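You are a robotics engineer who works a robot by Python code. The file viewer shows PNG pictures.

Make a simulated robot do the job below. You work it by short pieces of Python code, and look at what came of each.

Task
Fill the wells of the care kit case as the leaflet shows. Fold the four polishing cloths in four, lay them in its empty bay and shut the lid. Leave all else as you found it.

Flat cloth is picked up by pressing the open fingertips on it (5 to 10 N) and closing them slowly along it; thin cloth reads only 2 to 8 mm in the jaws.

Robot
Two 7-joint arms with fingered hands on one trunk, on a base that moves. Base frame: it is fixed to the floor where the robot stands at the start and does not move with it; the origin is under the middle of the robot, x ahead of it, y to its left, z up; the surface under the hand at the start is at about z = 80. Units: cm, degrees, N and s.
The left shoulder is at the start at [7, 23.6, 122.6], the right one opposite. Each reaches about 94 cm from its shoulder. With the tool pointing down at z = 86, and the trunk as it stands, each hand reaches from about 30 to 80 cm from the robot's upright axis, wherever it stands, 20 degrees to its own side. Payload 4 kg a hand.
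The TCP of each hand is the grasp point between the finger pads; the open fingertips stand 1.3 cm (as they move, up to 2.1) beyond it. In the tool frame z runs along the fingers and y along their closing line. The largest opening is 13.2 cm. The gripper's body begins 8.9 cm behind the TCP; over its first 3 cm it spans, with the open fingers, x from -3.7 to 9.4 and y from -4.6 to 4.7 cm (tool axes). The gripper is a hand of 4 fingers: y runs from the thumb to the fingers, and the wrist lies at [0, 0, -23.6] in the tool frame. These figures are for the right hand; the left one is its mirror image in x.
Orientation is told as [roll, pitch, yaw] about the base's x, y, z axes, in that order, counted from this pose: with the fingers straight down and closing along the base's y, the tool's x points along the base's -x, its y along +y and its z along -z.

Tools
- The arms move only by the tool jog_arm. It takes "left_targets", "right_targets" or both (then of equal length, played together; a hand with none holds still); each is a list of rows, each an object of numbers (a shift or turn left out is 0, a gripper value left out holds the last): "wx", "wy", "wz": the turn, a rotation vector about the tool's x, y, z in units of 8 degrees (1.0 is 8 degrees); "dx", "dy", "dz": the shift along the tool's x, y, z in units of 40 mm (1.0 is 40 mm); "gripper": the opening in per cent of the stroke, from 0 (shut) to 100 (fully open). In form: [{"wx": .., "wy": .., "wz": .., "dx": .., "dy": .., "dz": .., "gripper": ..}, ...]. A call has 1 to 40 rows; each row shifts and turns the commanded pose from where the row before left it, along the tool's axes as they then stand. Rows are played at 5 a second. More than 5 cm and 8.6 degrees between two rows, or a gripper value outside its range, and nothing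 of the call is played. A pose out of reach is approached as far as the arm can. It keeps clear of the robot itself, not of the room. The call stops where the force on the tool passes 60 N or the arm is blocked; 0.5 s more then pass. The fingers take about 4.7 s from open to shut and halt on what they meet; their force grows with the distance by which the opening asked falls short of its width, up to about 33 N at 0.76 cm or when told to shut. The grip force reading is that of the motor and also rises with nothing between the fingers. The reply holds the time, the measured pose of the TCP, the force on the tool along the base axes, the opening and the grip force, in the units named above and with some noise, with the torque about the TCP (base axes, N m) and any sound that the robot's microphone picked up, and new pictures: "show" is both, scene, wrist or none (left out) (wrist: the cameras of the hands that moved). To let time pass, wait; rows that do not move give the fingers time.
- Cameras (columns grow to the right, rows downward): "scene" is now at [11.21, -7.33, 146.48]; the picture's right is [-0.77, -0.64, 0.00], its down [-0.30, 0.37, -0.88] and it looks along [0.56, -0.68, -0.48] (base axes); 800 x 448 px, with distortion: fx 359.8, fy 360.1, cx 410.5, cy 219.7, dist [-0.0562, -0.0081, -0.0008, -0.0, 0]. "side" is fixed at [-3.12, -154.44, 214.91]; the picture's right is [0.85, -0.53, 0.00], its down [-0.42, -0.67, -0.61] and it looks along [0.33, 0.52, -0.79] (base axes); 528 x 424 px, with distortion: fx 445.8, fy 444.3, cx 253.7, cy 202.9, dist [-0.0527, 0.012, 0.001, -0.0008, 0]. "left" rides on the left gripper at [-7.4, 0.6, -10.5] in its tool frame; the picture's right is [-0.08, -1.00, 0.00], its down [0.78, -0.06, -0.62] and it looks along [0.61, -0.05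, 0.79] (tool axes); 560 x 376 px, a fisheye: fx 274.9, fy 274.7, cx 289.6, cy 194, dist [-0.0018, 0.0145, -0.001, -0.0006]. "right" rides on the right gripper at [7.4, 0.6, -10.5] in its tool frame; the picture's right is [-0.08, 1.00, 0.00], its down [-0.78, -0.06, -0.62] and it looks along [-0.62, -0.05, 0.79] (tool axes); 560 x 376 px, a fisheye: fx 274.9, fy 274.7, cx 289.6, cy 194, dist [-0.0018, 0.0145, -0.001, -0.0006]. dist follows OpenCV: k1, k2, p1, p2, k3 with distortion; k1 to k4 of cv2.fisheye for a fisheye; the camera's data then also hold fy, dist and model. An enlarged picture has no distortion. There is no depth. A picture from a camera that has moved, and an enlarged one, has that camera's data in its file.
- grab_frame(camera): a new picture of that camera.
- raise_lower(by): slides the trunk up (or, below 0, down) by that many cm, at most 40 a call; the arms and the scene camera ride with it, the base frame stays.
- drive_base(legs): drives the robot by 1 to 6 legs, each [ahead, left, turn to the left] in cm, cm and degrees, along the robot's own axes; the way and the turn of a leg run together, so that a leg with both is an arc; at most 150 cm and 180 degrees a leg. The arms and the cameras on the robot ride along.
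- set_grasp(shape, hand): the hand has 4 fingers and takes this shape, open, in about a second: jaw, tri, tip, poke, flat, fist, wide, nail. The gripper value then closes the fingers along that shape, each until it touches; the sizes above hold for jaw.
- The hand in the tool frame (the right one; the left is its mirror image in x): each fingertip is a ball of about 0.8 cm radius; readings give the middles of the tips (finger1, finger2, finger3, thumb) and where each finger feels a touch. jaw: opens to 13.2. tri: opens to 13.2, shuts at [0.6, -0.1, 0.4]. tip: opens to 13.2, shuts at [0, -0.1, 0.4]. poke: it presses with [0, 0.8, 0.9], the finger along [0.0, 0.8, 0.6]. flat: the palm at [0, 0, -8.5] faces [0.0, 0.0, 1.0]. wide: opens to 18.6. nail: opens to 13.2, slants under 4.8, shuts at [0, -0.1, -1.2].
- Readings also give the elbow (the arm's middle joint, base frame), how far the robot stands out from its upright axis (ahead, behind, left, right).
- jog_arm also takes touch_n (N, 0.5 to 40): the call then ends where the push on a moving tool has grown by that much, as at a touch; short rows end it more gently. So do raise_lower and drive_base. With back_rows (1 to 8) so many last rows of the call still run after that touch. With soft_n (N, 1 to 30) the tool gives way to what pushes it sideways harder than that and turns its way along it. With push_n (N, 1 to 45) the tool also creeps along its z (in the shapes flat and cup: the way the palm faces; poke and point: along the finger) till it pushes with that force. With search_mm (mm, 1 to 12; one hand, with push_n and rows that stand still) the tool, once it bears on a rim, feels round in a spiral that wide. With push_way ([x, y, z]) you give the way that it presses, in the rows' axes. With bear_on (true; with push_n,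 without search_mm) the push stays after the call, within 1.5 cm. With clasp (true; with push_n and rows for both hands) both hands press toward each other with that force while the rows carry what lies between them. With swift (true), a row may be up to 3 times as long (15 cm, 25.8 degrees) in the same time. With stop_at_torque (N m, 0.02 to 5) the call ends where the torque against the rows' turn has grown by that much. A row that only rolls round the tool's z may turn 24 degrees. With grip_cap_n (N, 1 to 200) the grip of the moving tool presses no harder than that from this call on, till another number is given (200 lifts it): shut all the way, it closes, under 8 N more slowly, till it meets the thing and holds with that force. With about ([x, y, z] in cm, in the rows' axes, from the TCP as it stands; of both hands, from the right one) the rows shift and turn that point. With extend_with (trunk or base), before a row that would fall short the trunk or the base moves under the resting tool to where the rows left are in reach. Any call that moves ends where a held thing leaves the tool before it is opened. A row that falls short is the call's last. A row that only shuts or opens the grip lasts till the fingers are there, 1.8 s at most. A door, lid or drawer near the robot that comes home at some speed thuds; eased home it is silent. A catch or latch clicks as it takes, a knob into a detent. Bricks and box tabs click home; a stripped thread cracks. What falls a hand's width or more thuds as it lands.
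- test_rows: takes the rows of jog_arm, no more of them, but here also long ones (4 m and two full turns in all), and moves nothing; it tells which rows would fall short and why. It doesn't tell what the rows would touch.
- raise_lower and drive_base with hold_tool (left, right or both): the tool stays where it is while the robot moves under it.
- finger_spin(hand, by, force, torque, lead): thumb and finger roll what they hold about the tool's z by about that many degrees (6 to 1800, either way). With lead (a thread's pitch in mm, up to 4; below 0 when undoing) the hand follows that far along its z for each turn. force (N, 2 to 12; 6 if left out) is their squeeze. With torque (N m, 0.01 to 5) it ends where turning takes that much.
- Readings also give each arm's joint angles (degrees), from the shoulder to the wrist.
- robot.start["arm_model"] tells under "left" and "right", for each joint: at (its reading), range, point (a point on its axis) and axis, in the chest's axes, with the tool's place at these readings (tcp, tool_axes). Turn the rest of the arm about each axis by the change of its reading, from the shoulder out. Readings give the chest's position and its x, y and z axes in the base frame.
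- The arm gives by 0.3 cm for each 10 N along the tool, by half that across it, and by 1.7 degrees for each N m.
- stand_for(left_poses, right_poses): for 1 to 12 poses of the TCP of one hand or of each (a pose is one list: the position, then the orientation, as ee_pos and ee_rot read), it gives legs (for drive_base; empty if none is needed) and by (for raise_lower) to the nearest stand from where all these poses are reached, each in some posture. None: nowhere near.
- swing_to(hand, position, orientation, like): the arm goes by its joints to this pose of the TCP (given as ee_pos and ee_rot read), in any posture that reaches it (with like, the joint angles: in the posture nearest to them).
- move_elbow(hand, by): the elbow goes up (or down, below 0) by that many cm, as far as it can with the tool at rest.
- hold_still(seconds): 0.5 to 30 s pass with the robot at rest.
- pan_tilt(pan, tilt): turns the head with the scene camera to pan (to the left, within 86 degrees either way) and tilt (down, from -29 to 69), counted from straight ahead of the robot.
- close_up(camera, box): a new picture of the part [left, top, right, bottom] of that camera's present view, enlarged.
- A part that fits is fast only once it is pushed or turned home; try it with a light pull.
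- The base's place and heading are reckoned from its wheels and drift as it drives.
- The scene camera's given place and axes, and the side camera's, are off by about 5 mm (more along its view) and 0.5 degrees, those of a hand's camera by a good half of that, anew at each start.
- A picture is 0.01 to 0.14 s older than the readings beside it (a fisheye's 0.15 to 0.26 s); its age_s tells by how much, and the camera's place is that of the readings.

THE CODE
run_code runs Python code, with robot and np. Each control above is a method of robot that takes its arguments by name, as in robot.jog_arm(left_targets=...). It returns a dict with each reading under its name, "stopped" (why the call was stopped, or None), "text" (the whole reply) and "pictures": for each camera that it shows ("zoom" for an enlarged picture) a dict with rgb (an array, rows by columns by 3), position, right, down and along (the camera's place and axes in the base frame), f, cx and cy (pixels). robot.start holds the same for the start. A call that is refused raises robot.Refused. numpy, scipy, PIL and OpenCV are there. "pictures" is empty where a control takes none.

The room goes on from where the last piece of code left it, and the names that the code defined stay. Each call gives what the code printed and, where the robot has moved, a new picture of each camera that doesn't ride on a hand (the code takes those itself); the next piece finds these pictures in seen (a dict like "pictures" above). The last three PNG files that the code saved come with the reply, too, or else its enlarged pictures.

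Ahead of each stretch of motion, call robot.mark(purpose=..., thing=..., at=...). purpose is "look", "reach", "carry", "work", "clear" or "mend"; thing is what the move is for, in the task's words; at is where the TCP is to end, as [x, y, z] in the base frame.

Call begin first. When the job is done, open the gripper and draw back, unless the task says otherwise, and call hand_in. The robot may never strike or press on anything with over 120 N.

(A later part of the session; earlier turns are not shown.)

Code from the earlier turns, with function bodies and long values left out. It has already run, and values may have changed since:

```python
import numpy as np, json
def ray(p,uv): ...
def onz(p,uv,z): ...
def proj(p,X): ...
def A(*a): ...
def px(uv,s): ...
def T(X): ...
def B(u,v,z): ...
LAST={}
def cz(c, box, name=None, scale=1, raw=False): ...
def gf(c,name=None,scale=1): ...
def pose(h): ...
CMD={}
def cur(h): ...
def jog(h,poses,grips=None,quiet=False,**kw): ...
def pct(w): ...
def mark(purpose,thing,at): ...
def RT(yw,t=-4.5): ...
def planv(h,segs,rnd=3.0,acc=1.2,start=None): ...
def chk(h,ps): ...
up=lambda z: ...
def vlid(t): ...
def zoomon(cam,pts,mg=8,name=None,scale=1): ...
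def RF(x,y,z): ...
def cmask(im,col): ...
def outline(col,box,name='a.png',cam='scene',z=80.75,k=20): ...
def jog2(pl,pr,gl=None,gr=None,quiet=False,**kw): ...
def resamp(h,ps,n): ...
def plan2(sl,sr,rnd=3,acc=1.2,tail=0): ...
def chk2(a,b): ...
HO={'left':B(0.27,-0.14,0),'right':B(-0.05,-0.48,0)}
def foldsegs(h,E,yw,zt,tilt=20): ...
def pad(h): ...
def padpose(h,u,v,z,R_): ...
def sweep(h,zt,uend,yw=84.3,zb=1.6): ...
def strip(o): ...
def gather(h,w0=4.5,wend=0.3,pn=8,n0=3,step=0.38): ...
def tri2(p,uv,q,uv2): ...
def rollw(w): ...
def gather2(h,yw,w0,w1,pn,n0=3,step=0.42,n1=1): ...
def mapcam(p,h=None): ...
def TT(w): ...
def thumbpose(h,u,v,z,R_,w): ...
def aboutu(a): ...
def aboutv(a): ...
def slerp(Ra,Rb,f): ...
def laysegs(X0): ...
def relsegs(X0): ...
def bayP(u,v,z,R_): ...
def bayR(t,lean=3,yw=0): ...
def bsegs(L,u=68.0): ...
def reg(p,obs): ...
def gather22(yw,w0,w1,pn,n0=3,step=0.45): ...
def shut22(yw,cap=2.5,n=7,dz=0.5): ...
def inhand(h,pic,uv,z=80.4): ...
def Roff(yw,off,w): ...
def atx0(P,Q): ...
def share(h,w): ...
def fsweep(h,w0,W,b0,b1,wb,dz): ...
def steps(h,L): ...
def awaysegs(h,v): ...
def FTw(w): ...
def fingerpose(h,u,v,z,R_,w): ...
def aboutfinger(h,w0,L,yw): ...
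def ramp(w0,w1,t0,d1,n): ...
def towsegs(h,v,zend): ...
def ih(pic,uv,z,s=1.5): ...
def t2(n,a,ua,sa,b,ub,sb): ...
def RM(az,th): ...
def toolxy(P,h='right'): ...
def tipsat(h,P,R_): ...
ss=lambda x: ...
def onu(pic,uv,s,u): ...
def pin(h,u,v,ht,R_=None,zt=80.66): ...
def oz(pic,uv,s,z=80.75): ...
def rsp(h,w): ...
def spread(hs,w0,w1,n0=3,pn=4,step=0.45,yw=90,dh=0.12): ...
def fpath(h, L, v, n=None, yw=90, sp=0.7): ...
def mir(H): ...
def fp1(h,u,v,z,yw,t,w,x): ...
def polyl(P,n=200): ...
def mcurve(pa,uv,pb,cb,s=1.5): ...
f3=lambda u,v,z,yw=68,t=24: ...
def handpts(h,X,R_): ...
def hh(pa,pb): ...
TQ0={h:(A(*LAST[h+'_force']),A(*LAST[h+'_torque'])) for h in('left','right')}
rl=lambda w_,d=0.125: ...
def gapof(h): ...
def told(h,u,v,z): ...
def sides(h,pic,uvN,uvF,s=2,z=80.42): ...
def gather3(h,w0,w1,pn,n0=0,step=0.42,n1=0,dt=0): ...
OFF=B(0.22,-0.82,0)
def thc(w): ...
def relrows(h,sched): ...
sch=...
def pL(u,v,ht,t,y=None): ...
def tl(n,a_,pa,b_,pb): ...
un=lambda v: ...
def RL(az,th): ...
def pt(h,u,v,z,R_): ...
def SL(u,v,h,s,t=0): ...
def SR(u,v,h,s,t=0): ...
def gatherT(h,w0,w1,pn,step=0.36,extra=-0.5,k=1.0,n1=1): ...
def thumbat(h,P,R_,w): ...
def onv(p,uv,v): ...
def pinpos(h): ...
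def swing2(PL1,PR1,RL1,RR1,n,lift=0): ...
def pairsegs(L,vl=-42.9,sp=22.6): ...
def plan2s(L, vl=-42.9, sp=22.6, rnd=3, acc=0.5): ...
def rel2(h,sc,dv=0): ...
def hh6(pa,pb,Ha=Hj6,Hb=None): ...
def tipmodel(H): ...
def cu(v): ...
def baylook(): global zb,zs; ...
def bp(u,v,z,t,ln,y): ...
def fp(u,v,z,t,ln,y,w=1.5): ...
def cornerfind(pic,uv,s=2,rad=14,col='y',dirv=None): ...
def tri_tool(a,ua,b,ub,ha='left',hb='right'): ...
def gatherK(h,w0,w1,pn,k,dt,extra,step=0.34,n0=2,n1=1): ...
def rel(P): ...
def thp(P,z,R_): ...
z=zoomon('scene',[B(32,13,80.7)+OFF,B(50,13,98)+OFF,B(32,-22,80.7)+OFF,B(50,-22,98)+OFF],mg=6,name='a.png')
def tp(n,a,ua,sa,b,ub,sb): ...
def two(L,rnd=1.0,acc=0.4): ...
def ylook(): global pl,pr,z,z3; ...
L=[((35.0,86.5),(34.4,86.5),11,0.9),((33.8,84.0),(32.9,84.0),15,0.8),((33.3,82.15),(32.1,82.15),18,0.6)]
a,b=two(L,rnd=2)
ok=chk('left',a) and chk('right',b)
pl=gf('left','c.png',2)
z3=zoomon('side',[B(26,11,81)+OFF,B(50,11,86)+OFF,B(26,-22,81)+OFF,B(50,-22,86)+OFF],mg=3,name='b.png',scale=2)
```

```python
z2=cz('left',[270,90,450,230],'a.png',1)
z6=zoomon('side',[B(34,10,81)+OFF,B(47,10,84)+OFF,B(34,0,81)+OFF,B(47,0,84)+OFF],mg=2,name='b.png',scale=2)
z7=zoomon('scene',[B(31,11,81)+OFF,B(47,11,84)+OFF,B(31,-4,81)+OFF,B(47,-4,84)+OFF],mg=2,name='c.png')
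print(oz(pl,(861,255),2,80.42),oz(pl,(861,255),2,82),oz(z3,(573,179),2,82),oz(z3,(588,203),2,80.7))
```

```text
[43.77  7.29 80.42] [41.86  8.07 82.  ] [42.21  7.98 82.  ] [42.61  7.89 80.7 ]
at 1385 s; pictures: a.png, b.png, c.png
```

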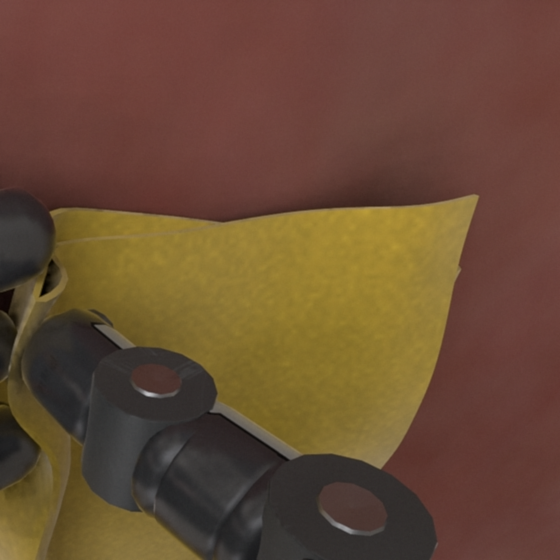

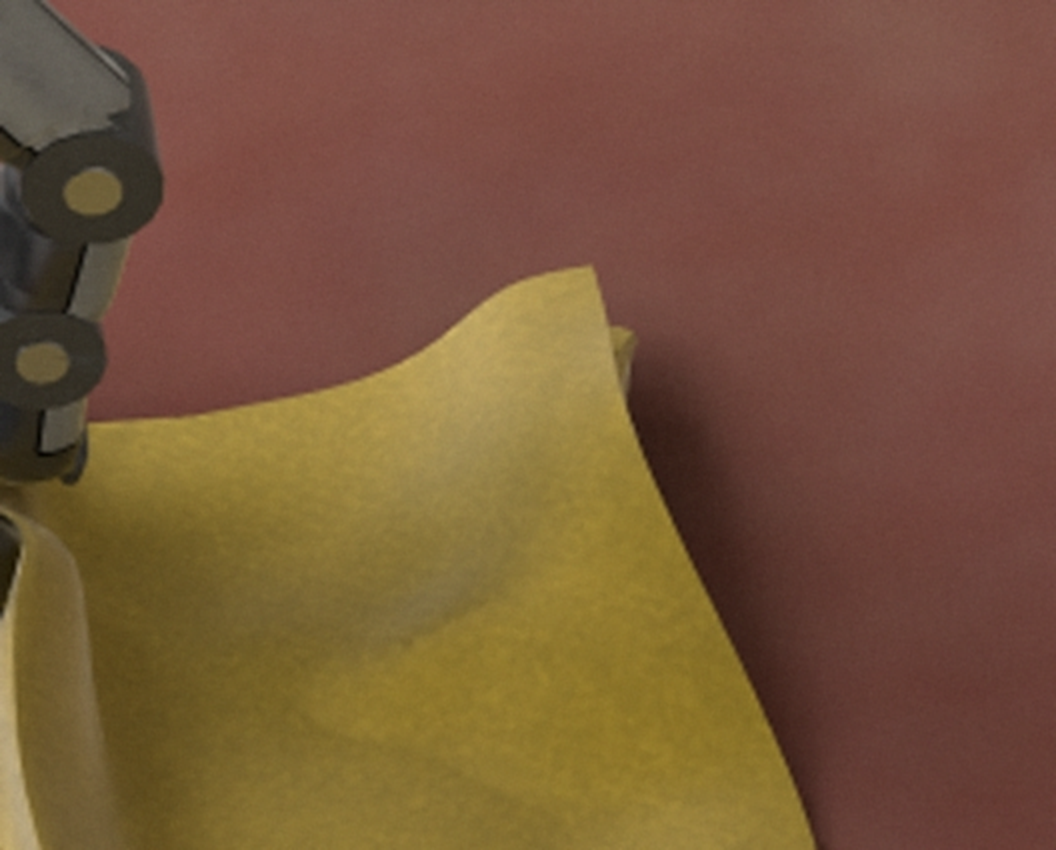

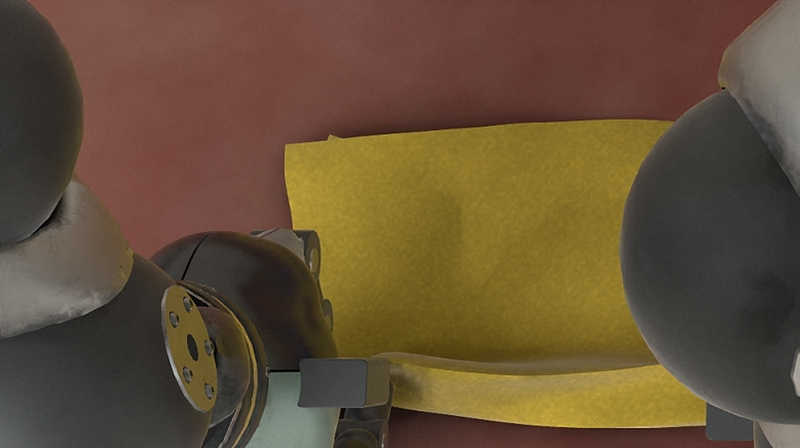

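```python
schL=[(w,du*0.7,dz,t) for w,du,dz,t in sch]
a=relrows('left',schL);b=relrows('right',sch);ok=chk('left',a) and chk('right',b)
print([T(X).round(1) for X,R_ in a][::3],[T(X).round(1) for X,R_ in b][::3])
g=[pct(s[0]) for s in sch]
if ok:
    mark('clear','yellow polishing cloth',a[-1][0])
    r=jog2(a,b,g,g,grip_cap_n=200)
pl=gf('left','c.png',2);pr=gf('right','a.png',2)
z3=zoomon('side',[B(26,11,81)+OFF,B(50,11,86)+OFF,B(26,-22,81)+OFF,B(50,-22,86)+OFF],mg=3,name='b.png',scale=2)
```

```text
[array([32.5,  5.4, 82.3]), array([31.3,  5.4, 82.5]), array([29.1,  5.4, 82.7]), array([28.7,  5.4, 86. ])] [array([ 31.4, -15.7,  82.4]), array([ 30.1, -15.7,  82.6]), array([ 27.4, -15.7,  82.8]), array([ 26.7, -15.7,  86.1])]
t=1387.8 stopped=None
 left T=[29.65  5.42 88.71] rot=[ 0.    0.1  89.93] F=[-0.38 -0.12  0.4 ] w=4.35 gf=0.1 q=[  83   46 -116  136  -71  -26   -3]
 right T=[ 28.2  -15.74  88.8 ] rot=[-0.1  -0.1  90.23] F=[0.07 0.13 0.  ] w=4.26 gf=0.0 q=[  88    4 -118  124  -67  -17   27]
 left joints allow a turn about the tool's z of: [170.0, -170.0]
 right joints allow a turn about the tool's z of: [140.0, -210.0]
at 1388 s; pictures: scene, side, c.png, a.png, b.png
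```

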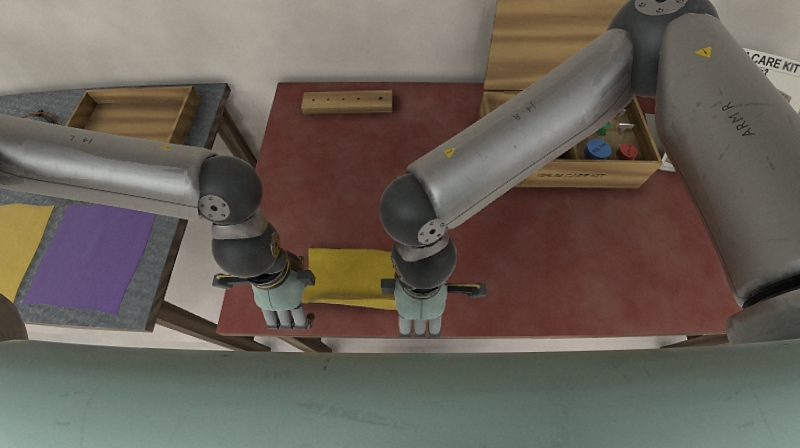

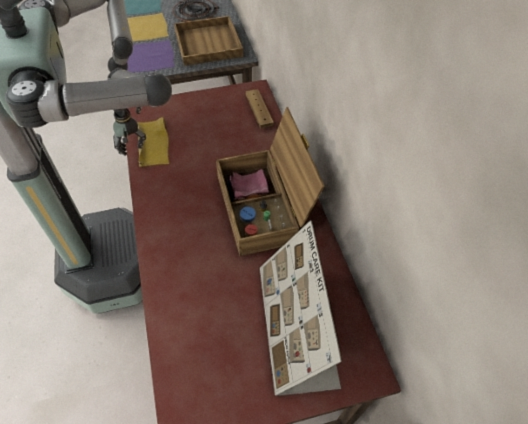

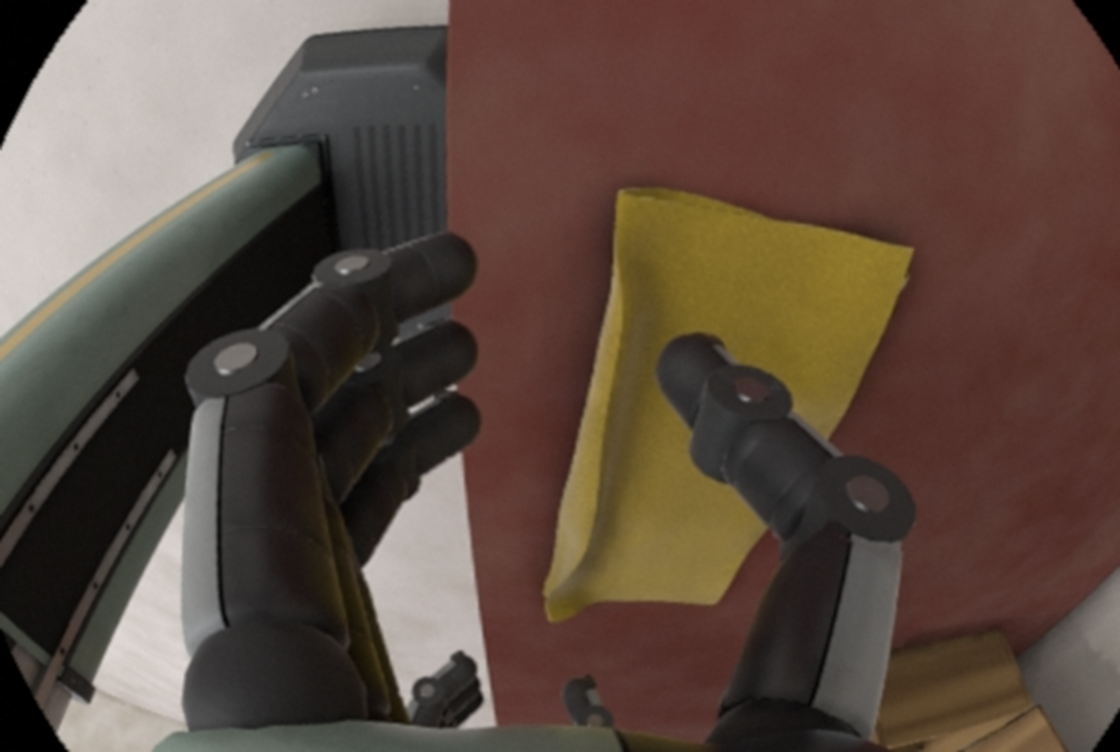

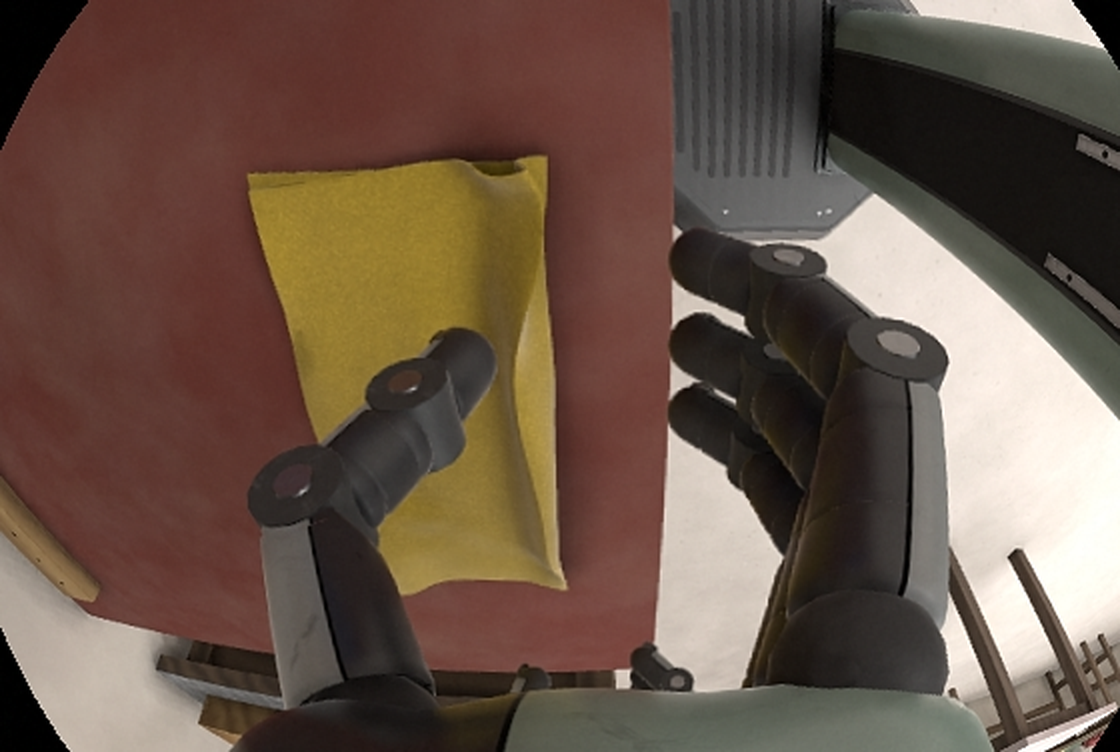

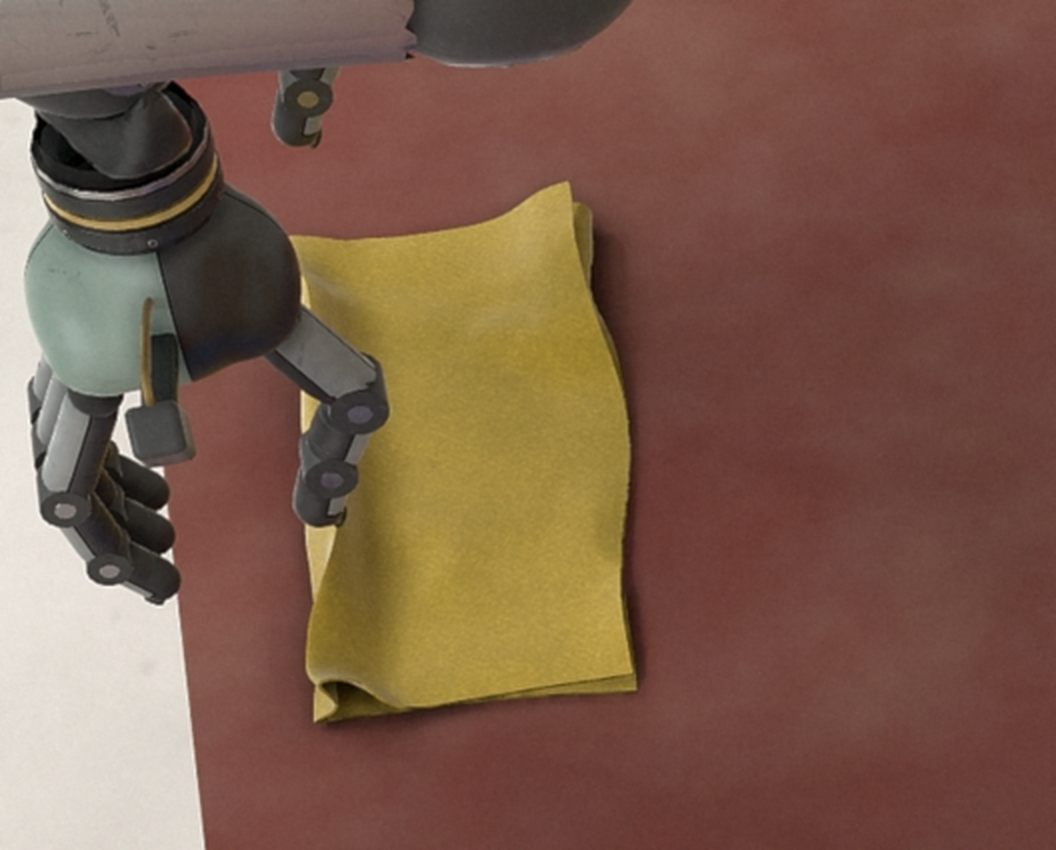

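```python
print('L fold',oz(pl,(619,190),2,81.0),'L top far',oz(pl,(913,248),2,82.0),'L bot far',oz(pl,(908,279),2,80.9))
print('R fold',oz(pr,(547,156),2,80.9),'R bot far',oz(pr,(248,174),2,80.45),'R top far',oz(pr,(250,190),2,80.6))
print('side: R fold',oz(z3,(314,722),2,81.2),'R bot',oz(z3,(637,689),2,80.7),'R top',oz(z3,(633,673),2,80.8),'L top',oz(z3,(569,181),2,82.2),'L bot',oz(z3,(592,205),2,81.0),'mid far',oz(z3,(629,440),2,80.8))
print('fold mid (right cam)',oz(pr,(556,400),2,81.2),oz(pr,(558,480),2,81.2),'crest',oz(pr,(515,360),2,82.6),oz(pr,(522,480),2,82.6))
print('fold mid (left cam)',oz(pl,(590,400),2,81.3),oz(pl,(565,500),2,81.3),'crest',oz(pl,(608,400),2,82.6),oz(pl,(598,510),2,82.6))
```

```text
L fold [31.16  7.48 81.  ] L top far [42.41  7.33 82.  ] L bot far [43.58  5.57 80.9 ]
R fold [ 29.01 -19.07  80.9 ] R bot far [ 40.78 -20.34  80.45] R top far [ 40.81 -19.71  80.6 ]
side: R fold [ 29.02 -18.86  81.2 ] R bot [ 40.93 -19.69  80.7 ] R top [ 40.9  -18.93  80.8 ] L top [42.04  7.66 82.2 ] L bot [42.76  7.38 81.  ] mid far [42.41 -6.43 80.8 ]
fold mid (right cam) [29.81 -8.63 81.2 ] [30.29 -3.51 81.2 ] crest [ 30.98 -11.85  82.6 ] [31.74 -5.17 82.6 ]
fold mid (left cam) [30.98 -1.53 81.3 ] [30.34 -8.12 81.3 ] crest [31.57 -0.4  82.6 ] [31.87 -7.19 82.6 ]
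at 1388 s; pictures: none, as the robot has not moved
```

```python
yw=-3.0
XL=B(34.8,-5.8,84.6)
sl=[(B(32,0,89),RT(45,0),3.0),(XL+up(2),RT(yw+8,-0.5),2.6),(XL,RT(yw,-0.5),1.6)]
sr=[(B(31,-26,93),RT(90,0),2.2),(RF(37,-24,96),RT(90,0),2.2)]
a,b=plan2(sl,sr,rnd=4,acc=0.9);ok=chk('left',a) and chk('right',b);print(len(a),ok,min(hh(p,q)[0] for p,q in zip(a,b)))
mark('reach','yellow polishing cloth',XL-up(2.8))
if ok: r=jog2(a+[a[-1]],b+[b[-1]],[pct(5.4)]+[None]*len(a),[None]*(len(a)+1),grip_cap_n=200)
pl=gf('left','c.png',2)
def slook():
    global z,z3
    z=zoomon('scene',[B(26,11,80.7)+OFF,B(46,11,84)+OFF,B(26,-22,80.7)+OFF,B(46,-22,84)+OFF],mg=4,name='a.png')
    z3=zoomon('side',[B(26,11,81)+OFF,B(48,11,86)+OFF,B(26,-22,81)+OFF,B(48,-22,86)+OFF],mg=3,name='b.png',scale=2)
slook()
```

```text
22 True 12.53
t=1393.4 stopped=None
 left T=[34.77 -5.82 84.6 ] rot=[ 0.4  -0.1  -3.07] F=[-0.98  0.11  0.4 ] w=5.38 gf=0.2 q=[  82   22 -117  118  -66  -21  -90]
 right T=[ 37.23 -38.84  96.04] rot=[ 0.   -0.1  90.23] F=[-0.03  0.1  -0.3 ] w=4.26 gf=0.1 q=[ 106   52 -124  133  -67   -7  -14]
 left joints allow a turn about the tool's z of: [90.0, -260.0]
 right joints allow a turn about the tool's z of: [180.0, -160.0]
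at 1393 s; pictures: scene, side, c.png, a.png, b.png
```

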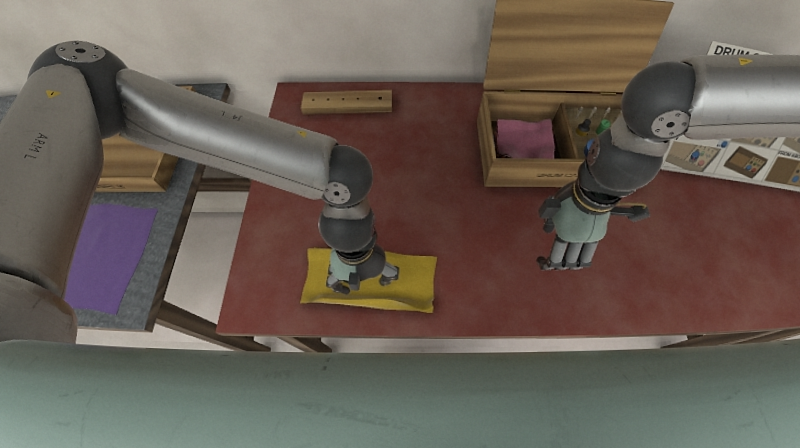

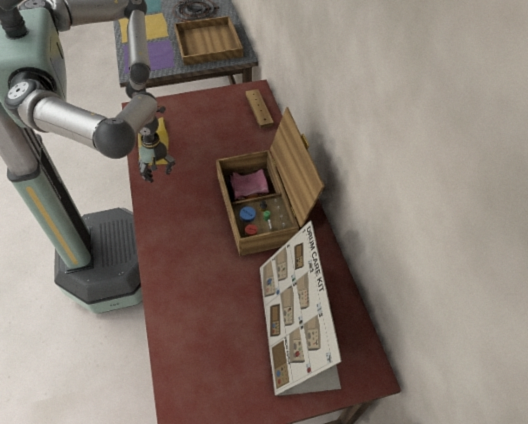

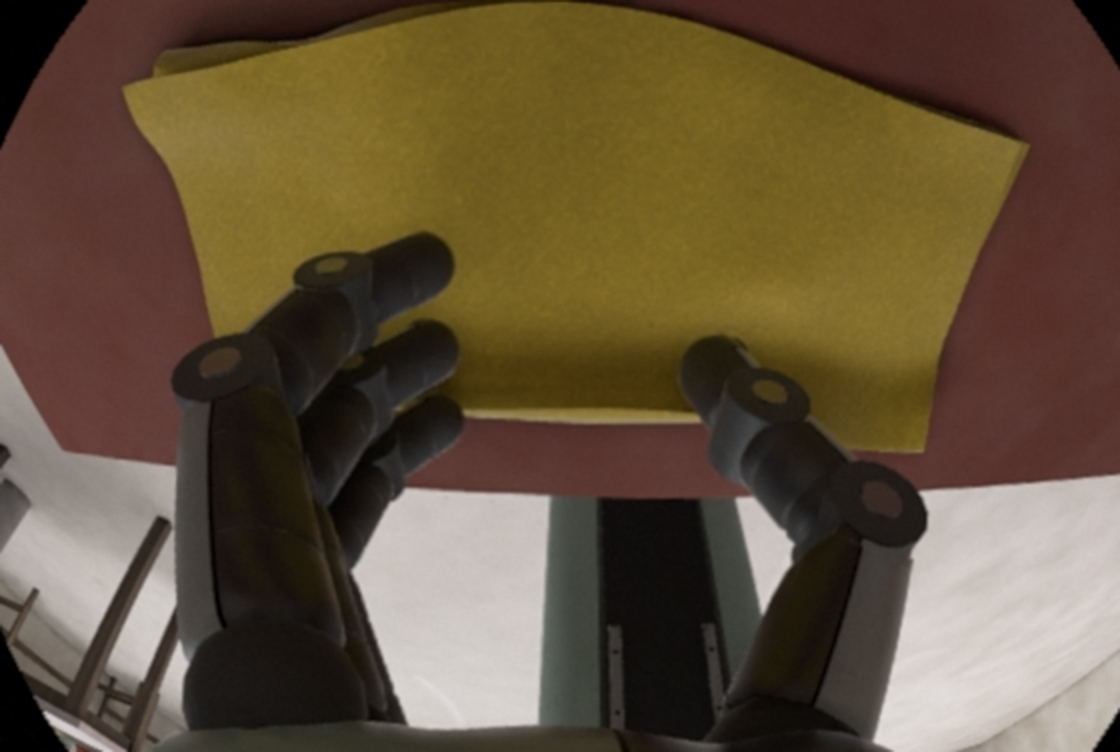

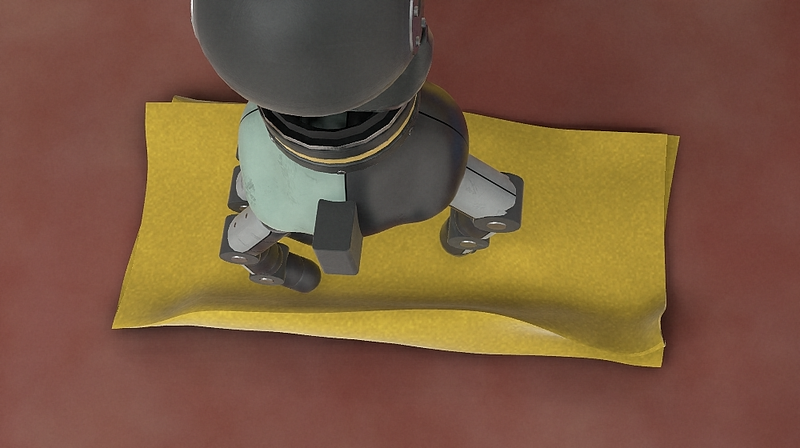

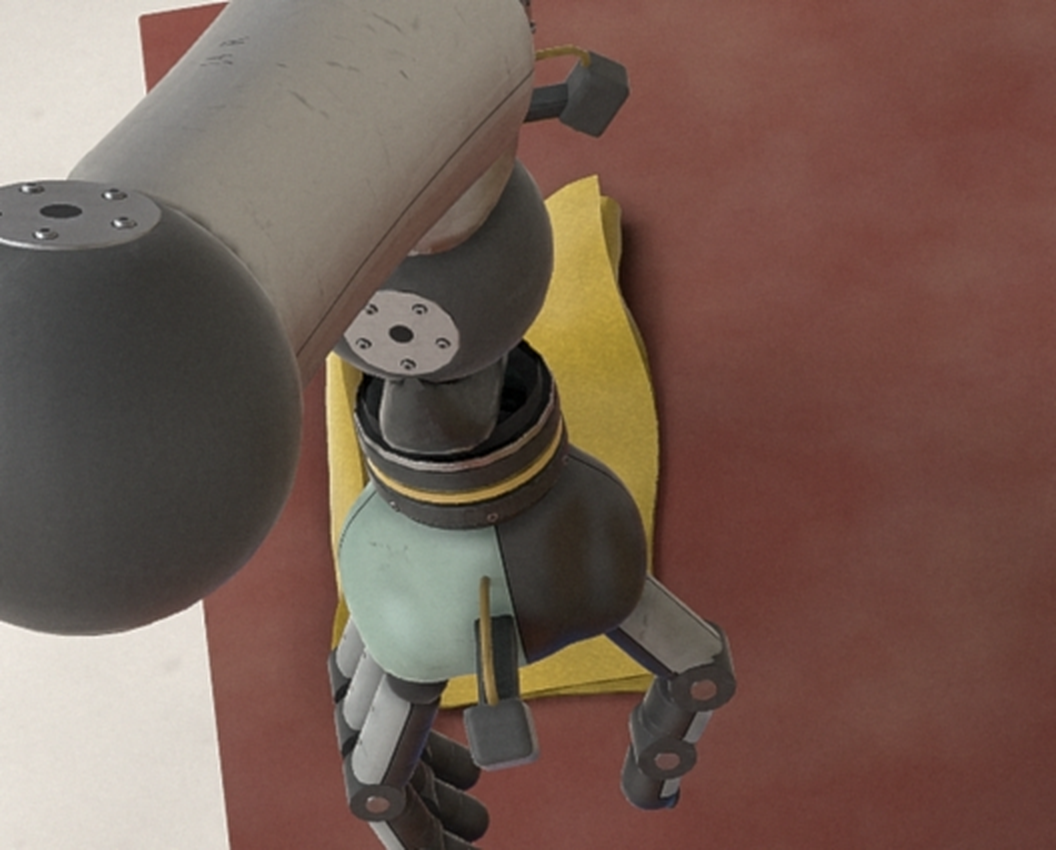

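```python
Xl,Rl=pose('left');R0_=RT(yw,0)
def rel(P): return (R0_.T@(P-Xl)).round(2)
for n,uv,zz in [('L top corner',(123,88),81.9),('L edge',(200,262),80.6),('L edge2',(214,330),80.7),('R top corner',(1021,143),80.6),('R bot corner',(1029,146),80.45),('R edge',(975,262),80.6),('R edge2',(941,350),80.7),('R fold',(925,453),80.9),('free mid',(560,2),80.6),('crest',(580,408),82.4),('fold edge',(590,424),81.3)]:
    print(n,rel(onz(pl,px(uv,2),zz)))
for n,uv,zz in [('L fold',(112,328),81.1),('R fold',(662,366),81.1),('L top',(146,103),82.2),('R top',(667,134),80.8),('L mid',(143,210),80.8),('R mid',(665,240),80.8),('crest',(400,310),82.6),('foldedge',(400,345),81.4)]:
    print('scene',n,rel(onz(z,px(uv,1),zz)+HO['left']))
```

```text
L top corner [-7.   13.08  2.7 ]
L edge [-0.7  12.51  4.  ]
L edge2 [ 1.98 12.68  3.9 ]
R top corner [ -7.27 -13.52   4.  ]
R bot corner [ -7.28 -14.05   4.15]
R edge [ -2.91 -13.37   4.  ]
R edge2 [  0.64 -13.5    3.9 ]
R fold [  5.58 -15.34   3.7 ]
free mid [-8.17  0.83  4.  ]
crest [ 2.93 -0.56  2.2 ]
fold edge [ 4.53 -1.02  3.3 ]
scene L fold [ 4.29 13.29  3.5 ]
scene R fold [  4.79 -13.29   3.5 ]
scene L top [-7.04 13.45  2.4 ]
scene R top [ -7.24 -13.31   3.8 ]
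scene L mid [-1.8  12.99  3.8 ]
scene R mid [ -1.55 -13.33   3.8 ]
scene crest [ 3.12 -0.72  2.  ]
scene foldedge [ 4.49 -0.74  3.2 ]
at 1393 s; pictures: none, as the robot has not moved
```

```python
X,Rm=cur('left');XL=X+Rm@A(0,0.35,0);XL[2]=82.7;RLy=RT(yw,-0.6)
ps=planv('left',[(XL,RLy,1.0)],acc=0.6)+[(XL,RLy)]*2
r=jog('left',ps)
TQ0['left']=(A(*LAST['left_force']),A(*LAST['left_torque']))
mark('work','yellow polishing cloth',XL-up(.9))
r=jog('left',[(XL-up(0.5),RLy),(XL-up(0.72),RLy)]+[(XL-up(0.75),RLy)]*3,push_n=7,bear_on=True)
share('left',5.4)
pl=gf('left','c.png',2);slook()
```

```text
t=1394.7 stopped=None
 left T=[34.76 -5.42 82.71] rot=[ 0.4  -0.1  -3.07] F=[-0.88  0.14  0.7 ] w=5.38 gf=0.1 q=[  80   22 -120  115  -64  -22  -92]
 left joints allow a turn about the tool's z of: [90.0, -270.0]
t=1396.4 stopped=None
 left T=[34.79 -5.48 81.7 ] rot=[ 0.6  -0.3  -3.07] F=[-0.72  0.29  8.8 ] w=5.34 gf=0.2 q=[  79   21 -120  114  -63  -23  -93]
 left joints allow a turn about the tool's z of: [90.0, -270.0]
left Fz 8.1 Fy 0.2 centre of pressure y -3.22 of +- 3.7 [[-2.3, 3.46, 0.52], [-0.01, 3.51, 0.55], [2.31, 3.5, 0.49], [0.05, -3.66, 0.38]]
at 1396 s; pictures: scene, side, c.png, a.png, b.png
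```

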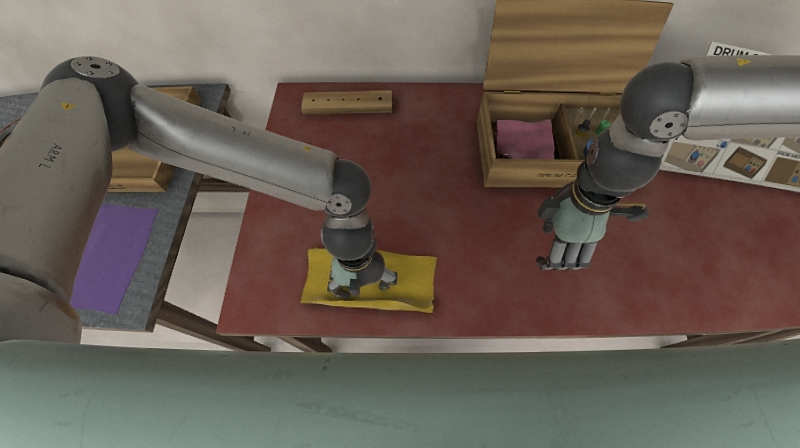

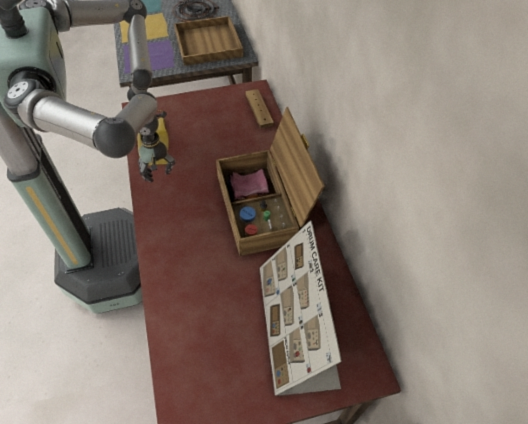

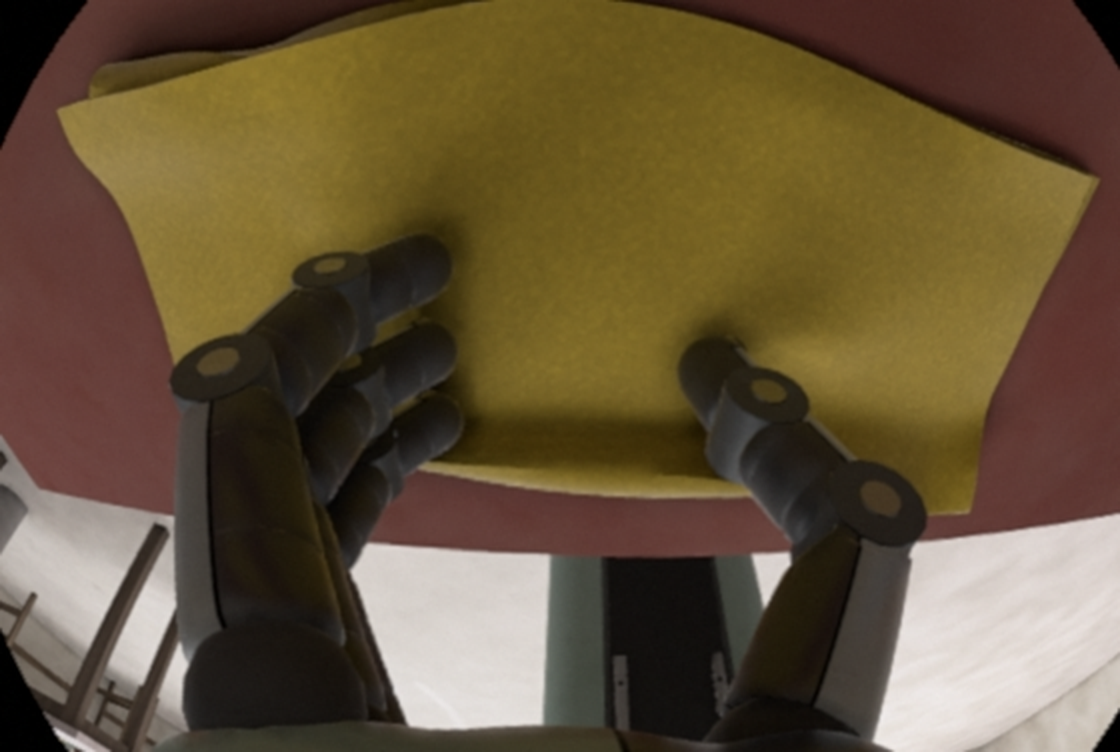

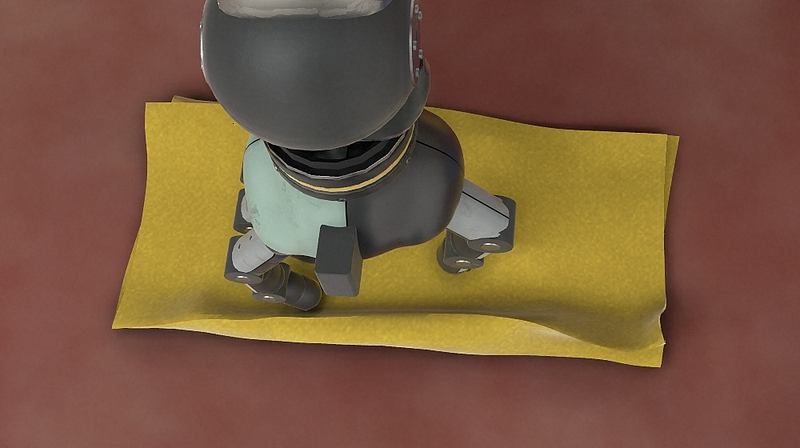

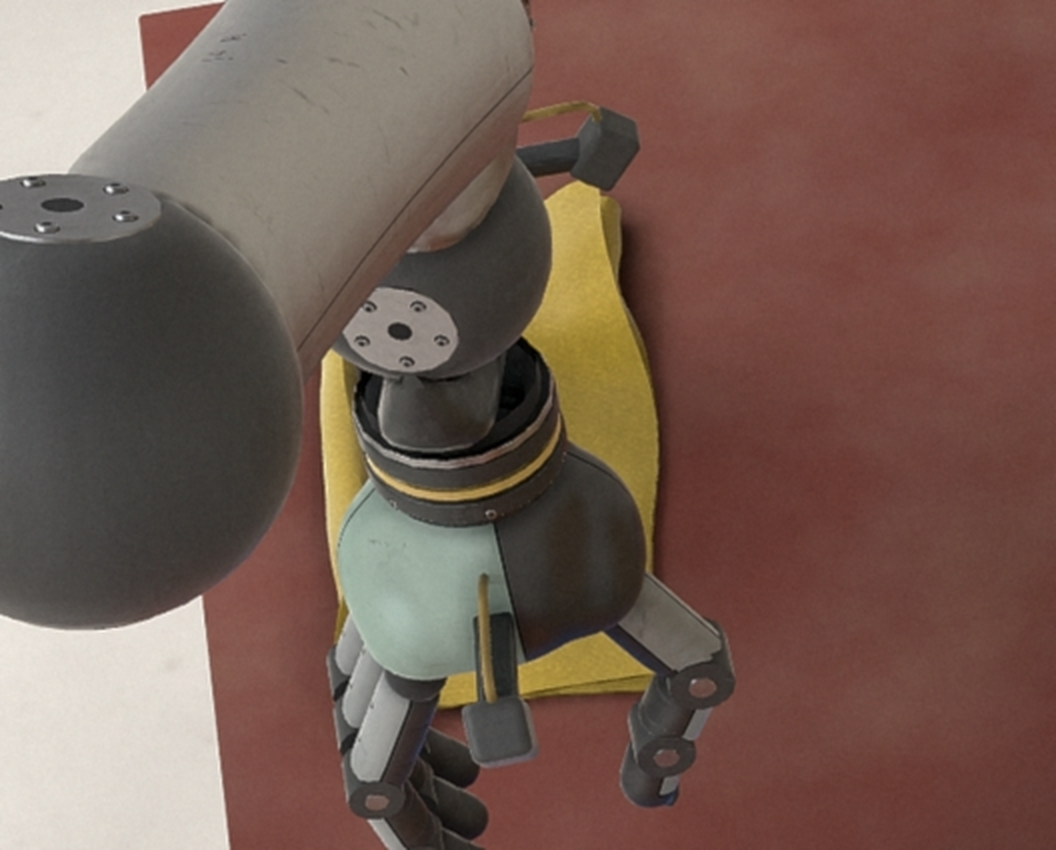

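```python
CMD.pop('left',None)
r=gather3('left',5.4,3.3,7.5,n0=2,step=0.35,n1=0,dt=0.6)
share('left',3.3)
pl=gf('left','c.png',2);slook();pr=gf('right')
```

```text
t=1398.9 stopped=None
 left T=[34.82 -5.47 81.7 ] rot=[ 0.4  -0.3  -3.17] F=[-1.09  1.12  9.8 ] w=3.26 gf=0.1 q=[  79   22 -120  114  -62  -23  -94]
 left joints allow a turn about the tool's z of: [90.0, -270.0]
[[-2.32, 2.36, 0.53], [-0.03, 2.46, 0.5], [2.24, 2.48, 0.43], [0.01, -2.6, 0.22]]
left Fz 9.1 Fy 1.0 centre of pressure y -0.71 of +- 2.6 [[-2.32, 2.36, 0.53], [-0.03, 2.46, 0.5], [2.24, 2.48, 0.43], [0.01, -2.6, 0.22]]
at 1399 s; pictures: scene, side, c.png, a.png, b.png
```

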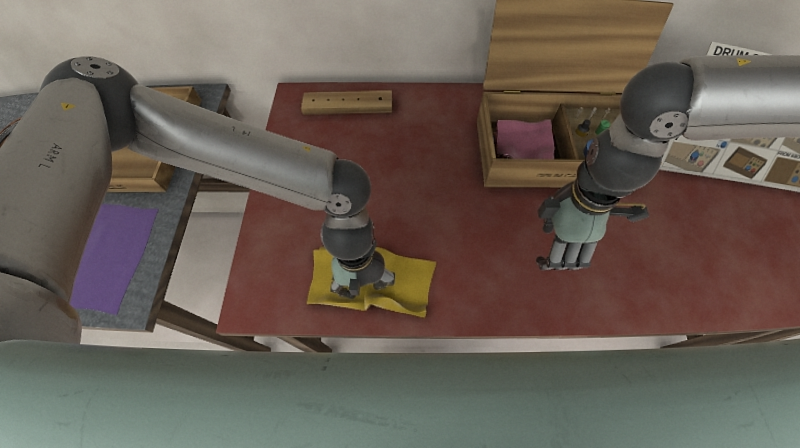

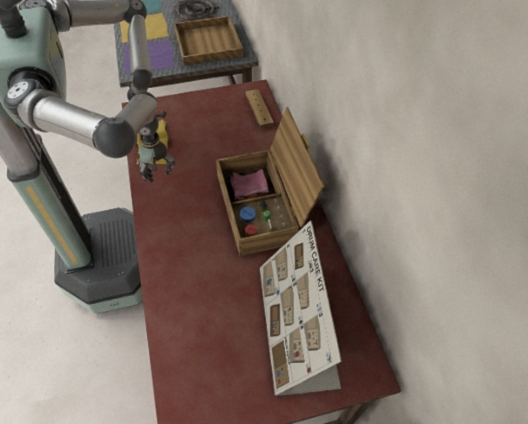

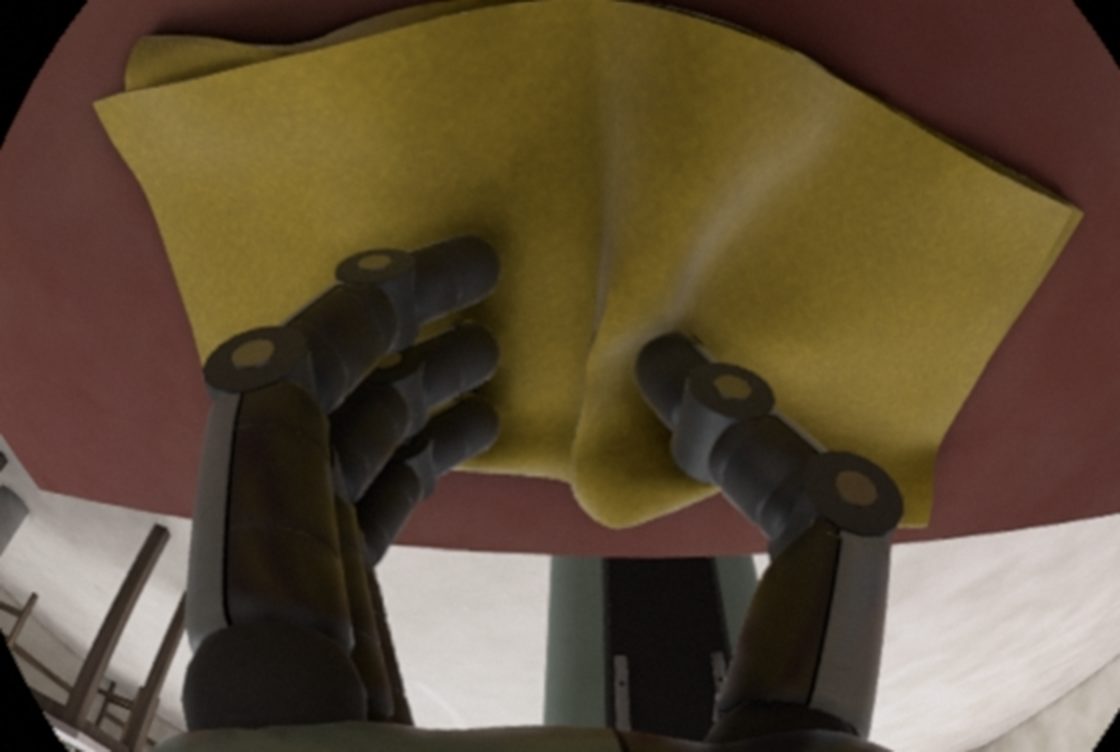

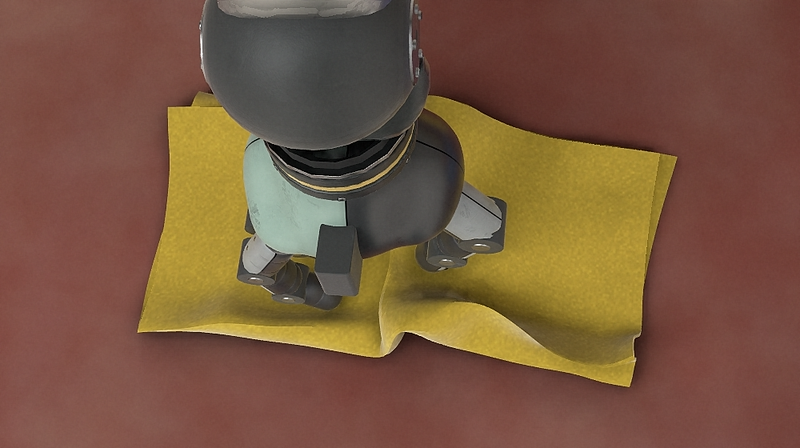

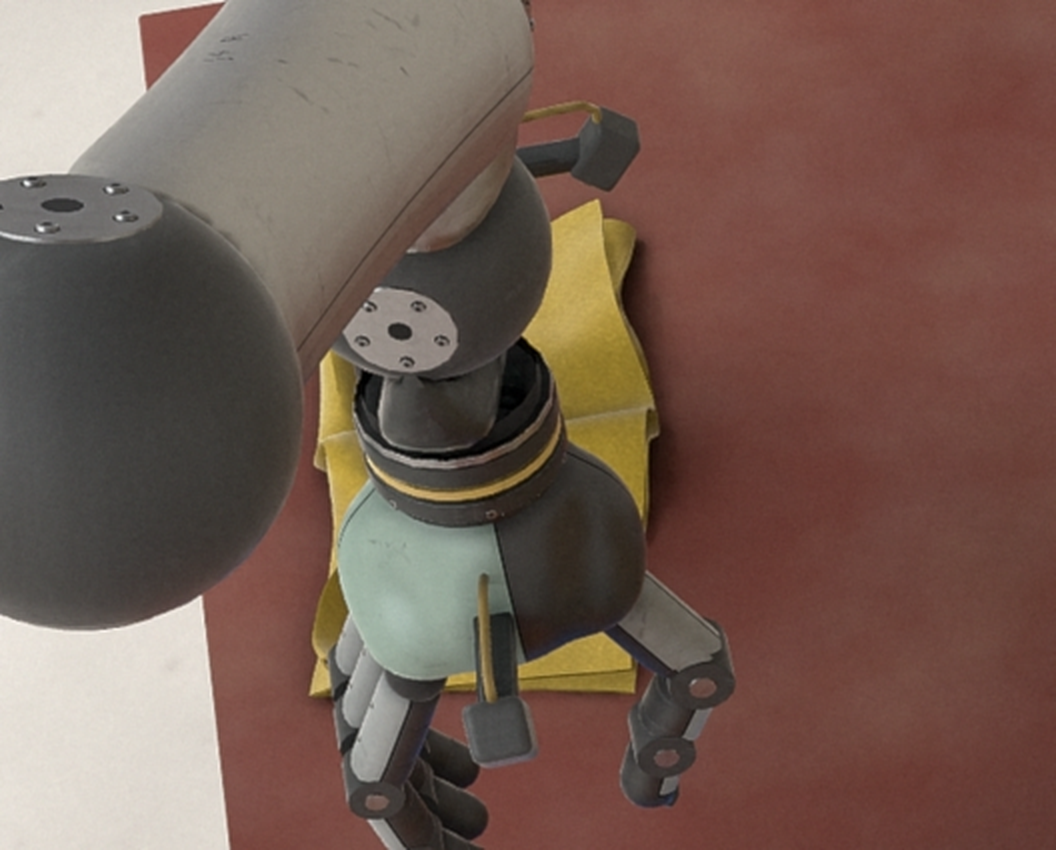

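```python
Xl,Rl=pose('left')
z1=zoomon('scene',[Xl+B(-6,5,-1),Xl+B(1,5,1),Xl+B(-6,-6,-1),Xl+B(1,-6,1)],mg=2,name='a.png')
z2=cz('left',[220,60,380,290],'b.png',1)
z4=zoomon('right',[Xl+B(-7,5,-1),Xl+B(9,5,3),Xl+B(-7,-6,-1),Xl+B(9,-6,3)],mg=6,name='c.png')
for n,uv,zz in [('L top corner',(95,104),81.9),('L edge',(190,310),80.6),('R edge',(1000,335),80.6),('R edge2',(942,440),80.7),('R top corner',(1072,207),80.6),('crest',(595,350),81.8),('crest far',(610,180),81.5),('crest near',(580,440),82.2)]:
    print(n,rel(onz(pl,px(uv,2),zz)))
```

```text
L top corner [-6.96 11.23 -0.2 ]
L edge [-0.62 10.89  1.1 ]
R edge [ -1.79 -12.89   1.1 ]
R edge2 [  2.41 -12.73   1.  ]
R top corner [ -6.23 -13.58   1.1 ]
crest [-0.77 -0.61 -0.1 ]
crest far [-4.63 -0.55  0.2 ]
crest near [ 1.66 -0.46 -0.5 ]
at 1399 s; pictures: a.png, b.png, c.png
```

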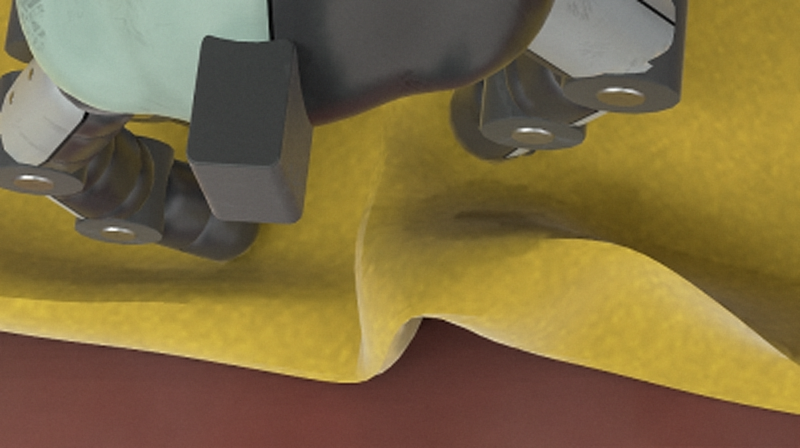

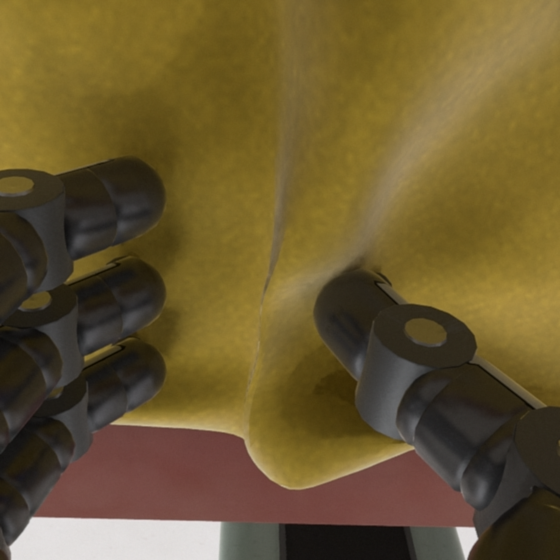

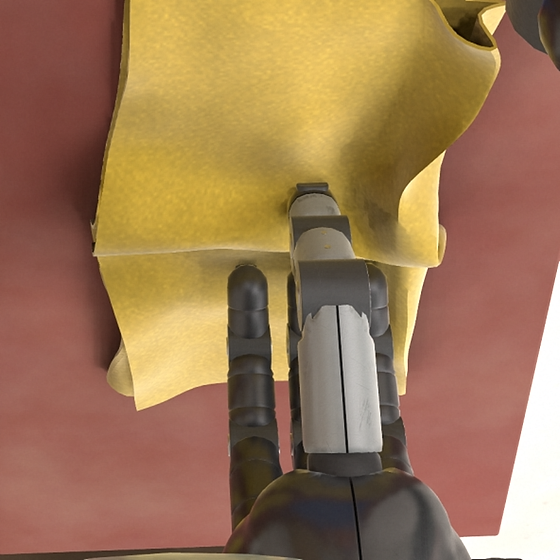

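```python
def onplane(p,uv,P0,n):
    d=np.atleast_2d(ray(p,px(uv,1)))[0];o=np.array(p['position']);return o+d*((P0-o)@n)/(d@n)
q=dict(z4);q['position']=np.array(z4['position'])-HO['right']+HO['left']
ey=R0_[:,1]
for uv in [(94,254),(150,255),(220,249),(280,252),(400,264),(440,266)]:
    print(uv,[rel(onplane(q,uv,Xl+ey*y,ey)) for y in (-0.4,-0.9)])
print('finger tips in that view',proj(q,np.array([Xl+Rl@A(*t) for t in LAST['left_fingertips']])).round(0))
z5=zoomon('side',[Xl+B(4,5,-1),Xl+B(10,5,2),Xl+B(4,-6,-1),Xl+B(10,-6,2)],mg=1,name='a.png',scale=2)
```

```text
(94, 254) [array([-8.15, -0.4 , -0.03]), array([-8.1 , -0.9 , -0.34])]
(150, 255) [array([-6.09, -0.4 , -0.13]), array([-6.07, -0.9 , -0.44])]
(220, 249) [array([-3.52, -0.4 ,  0.05]), array([-3.53, -0.9 , -0.26])]
(280, 252) [array([-1.33, -0.4 , -0.13]), array([-1.37, -0.9 , -0.44])]
(400, 264) [array([ 2.95, -0.4 , -0.72]), array([ 2.86, -0.9 , -1.02])]
(440, 266) [array([ 4.37, -0.4 , -0.83]), array([ 4.27, -0.9 , -1.14])]
finger tips in that view [[251. 278.]
 [311. 279.]
 [370. 279.]
 [319. 207.]]
at 1399 s; pictures: a.png
```

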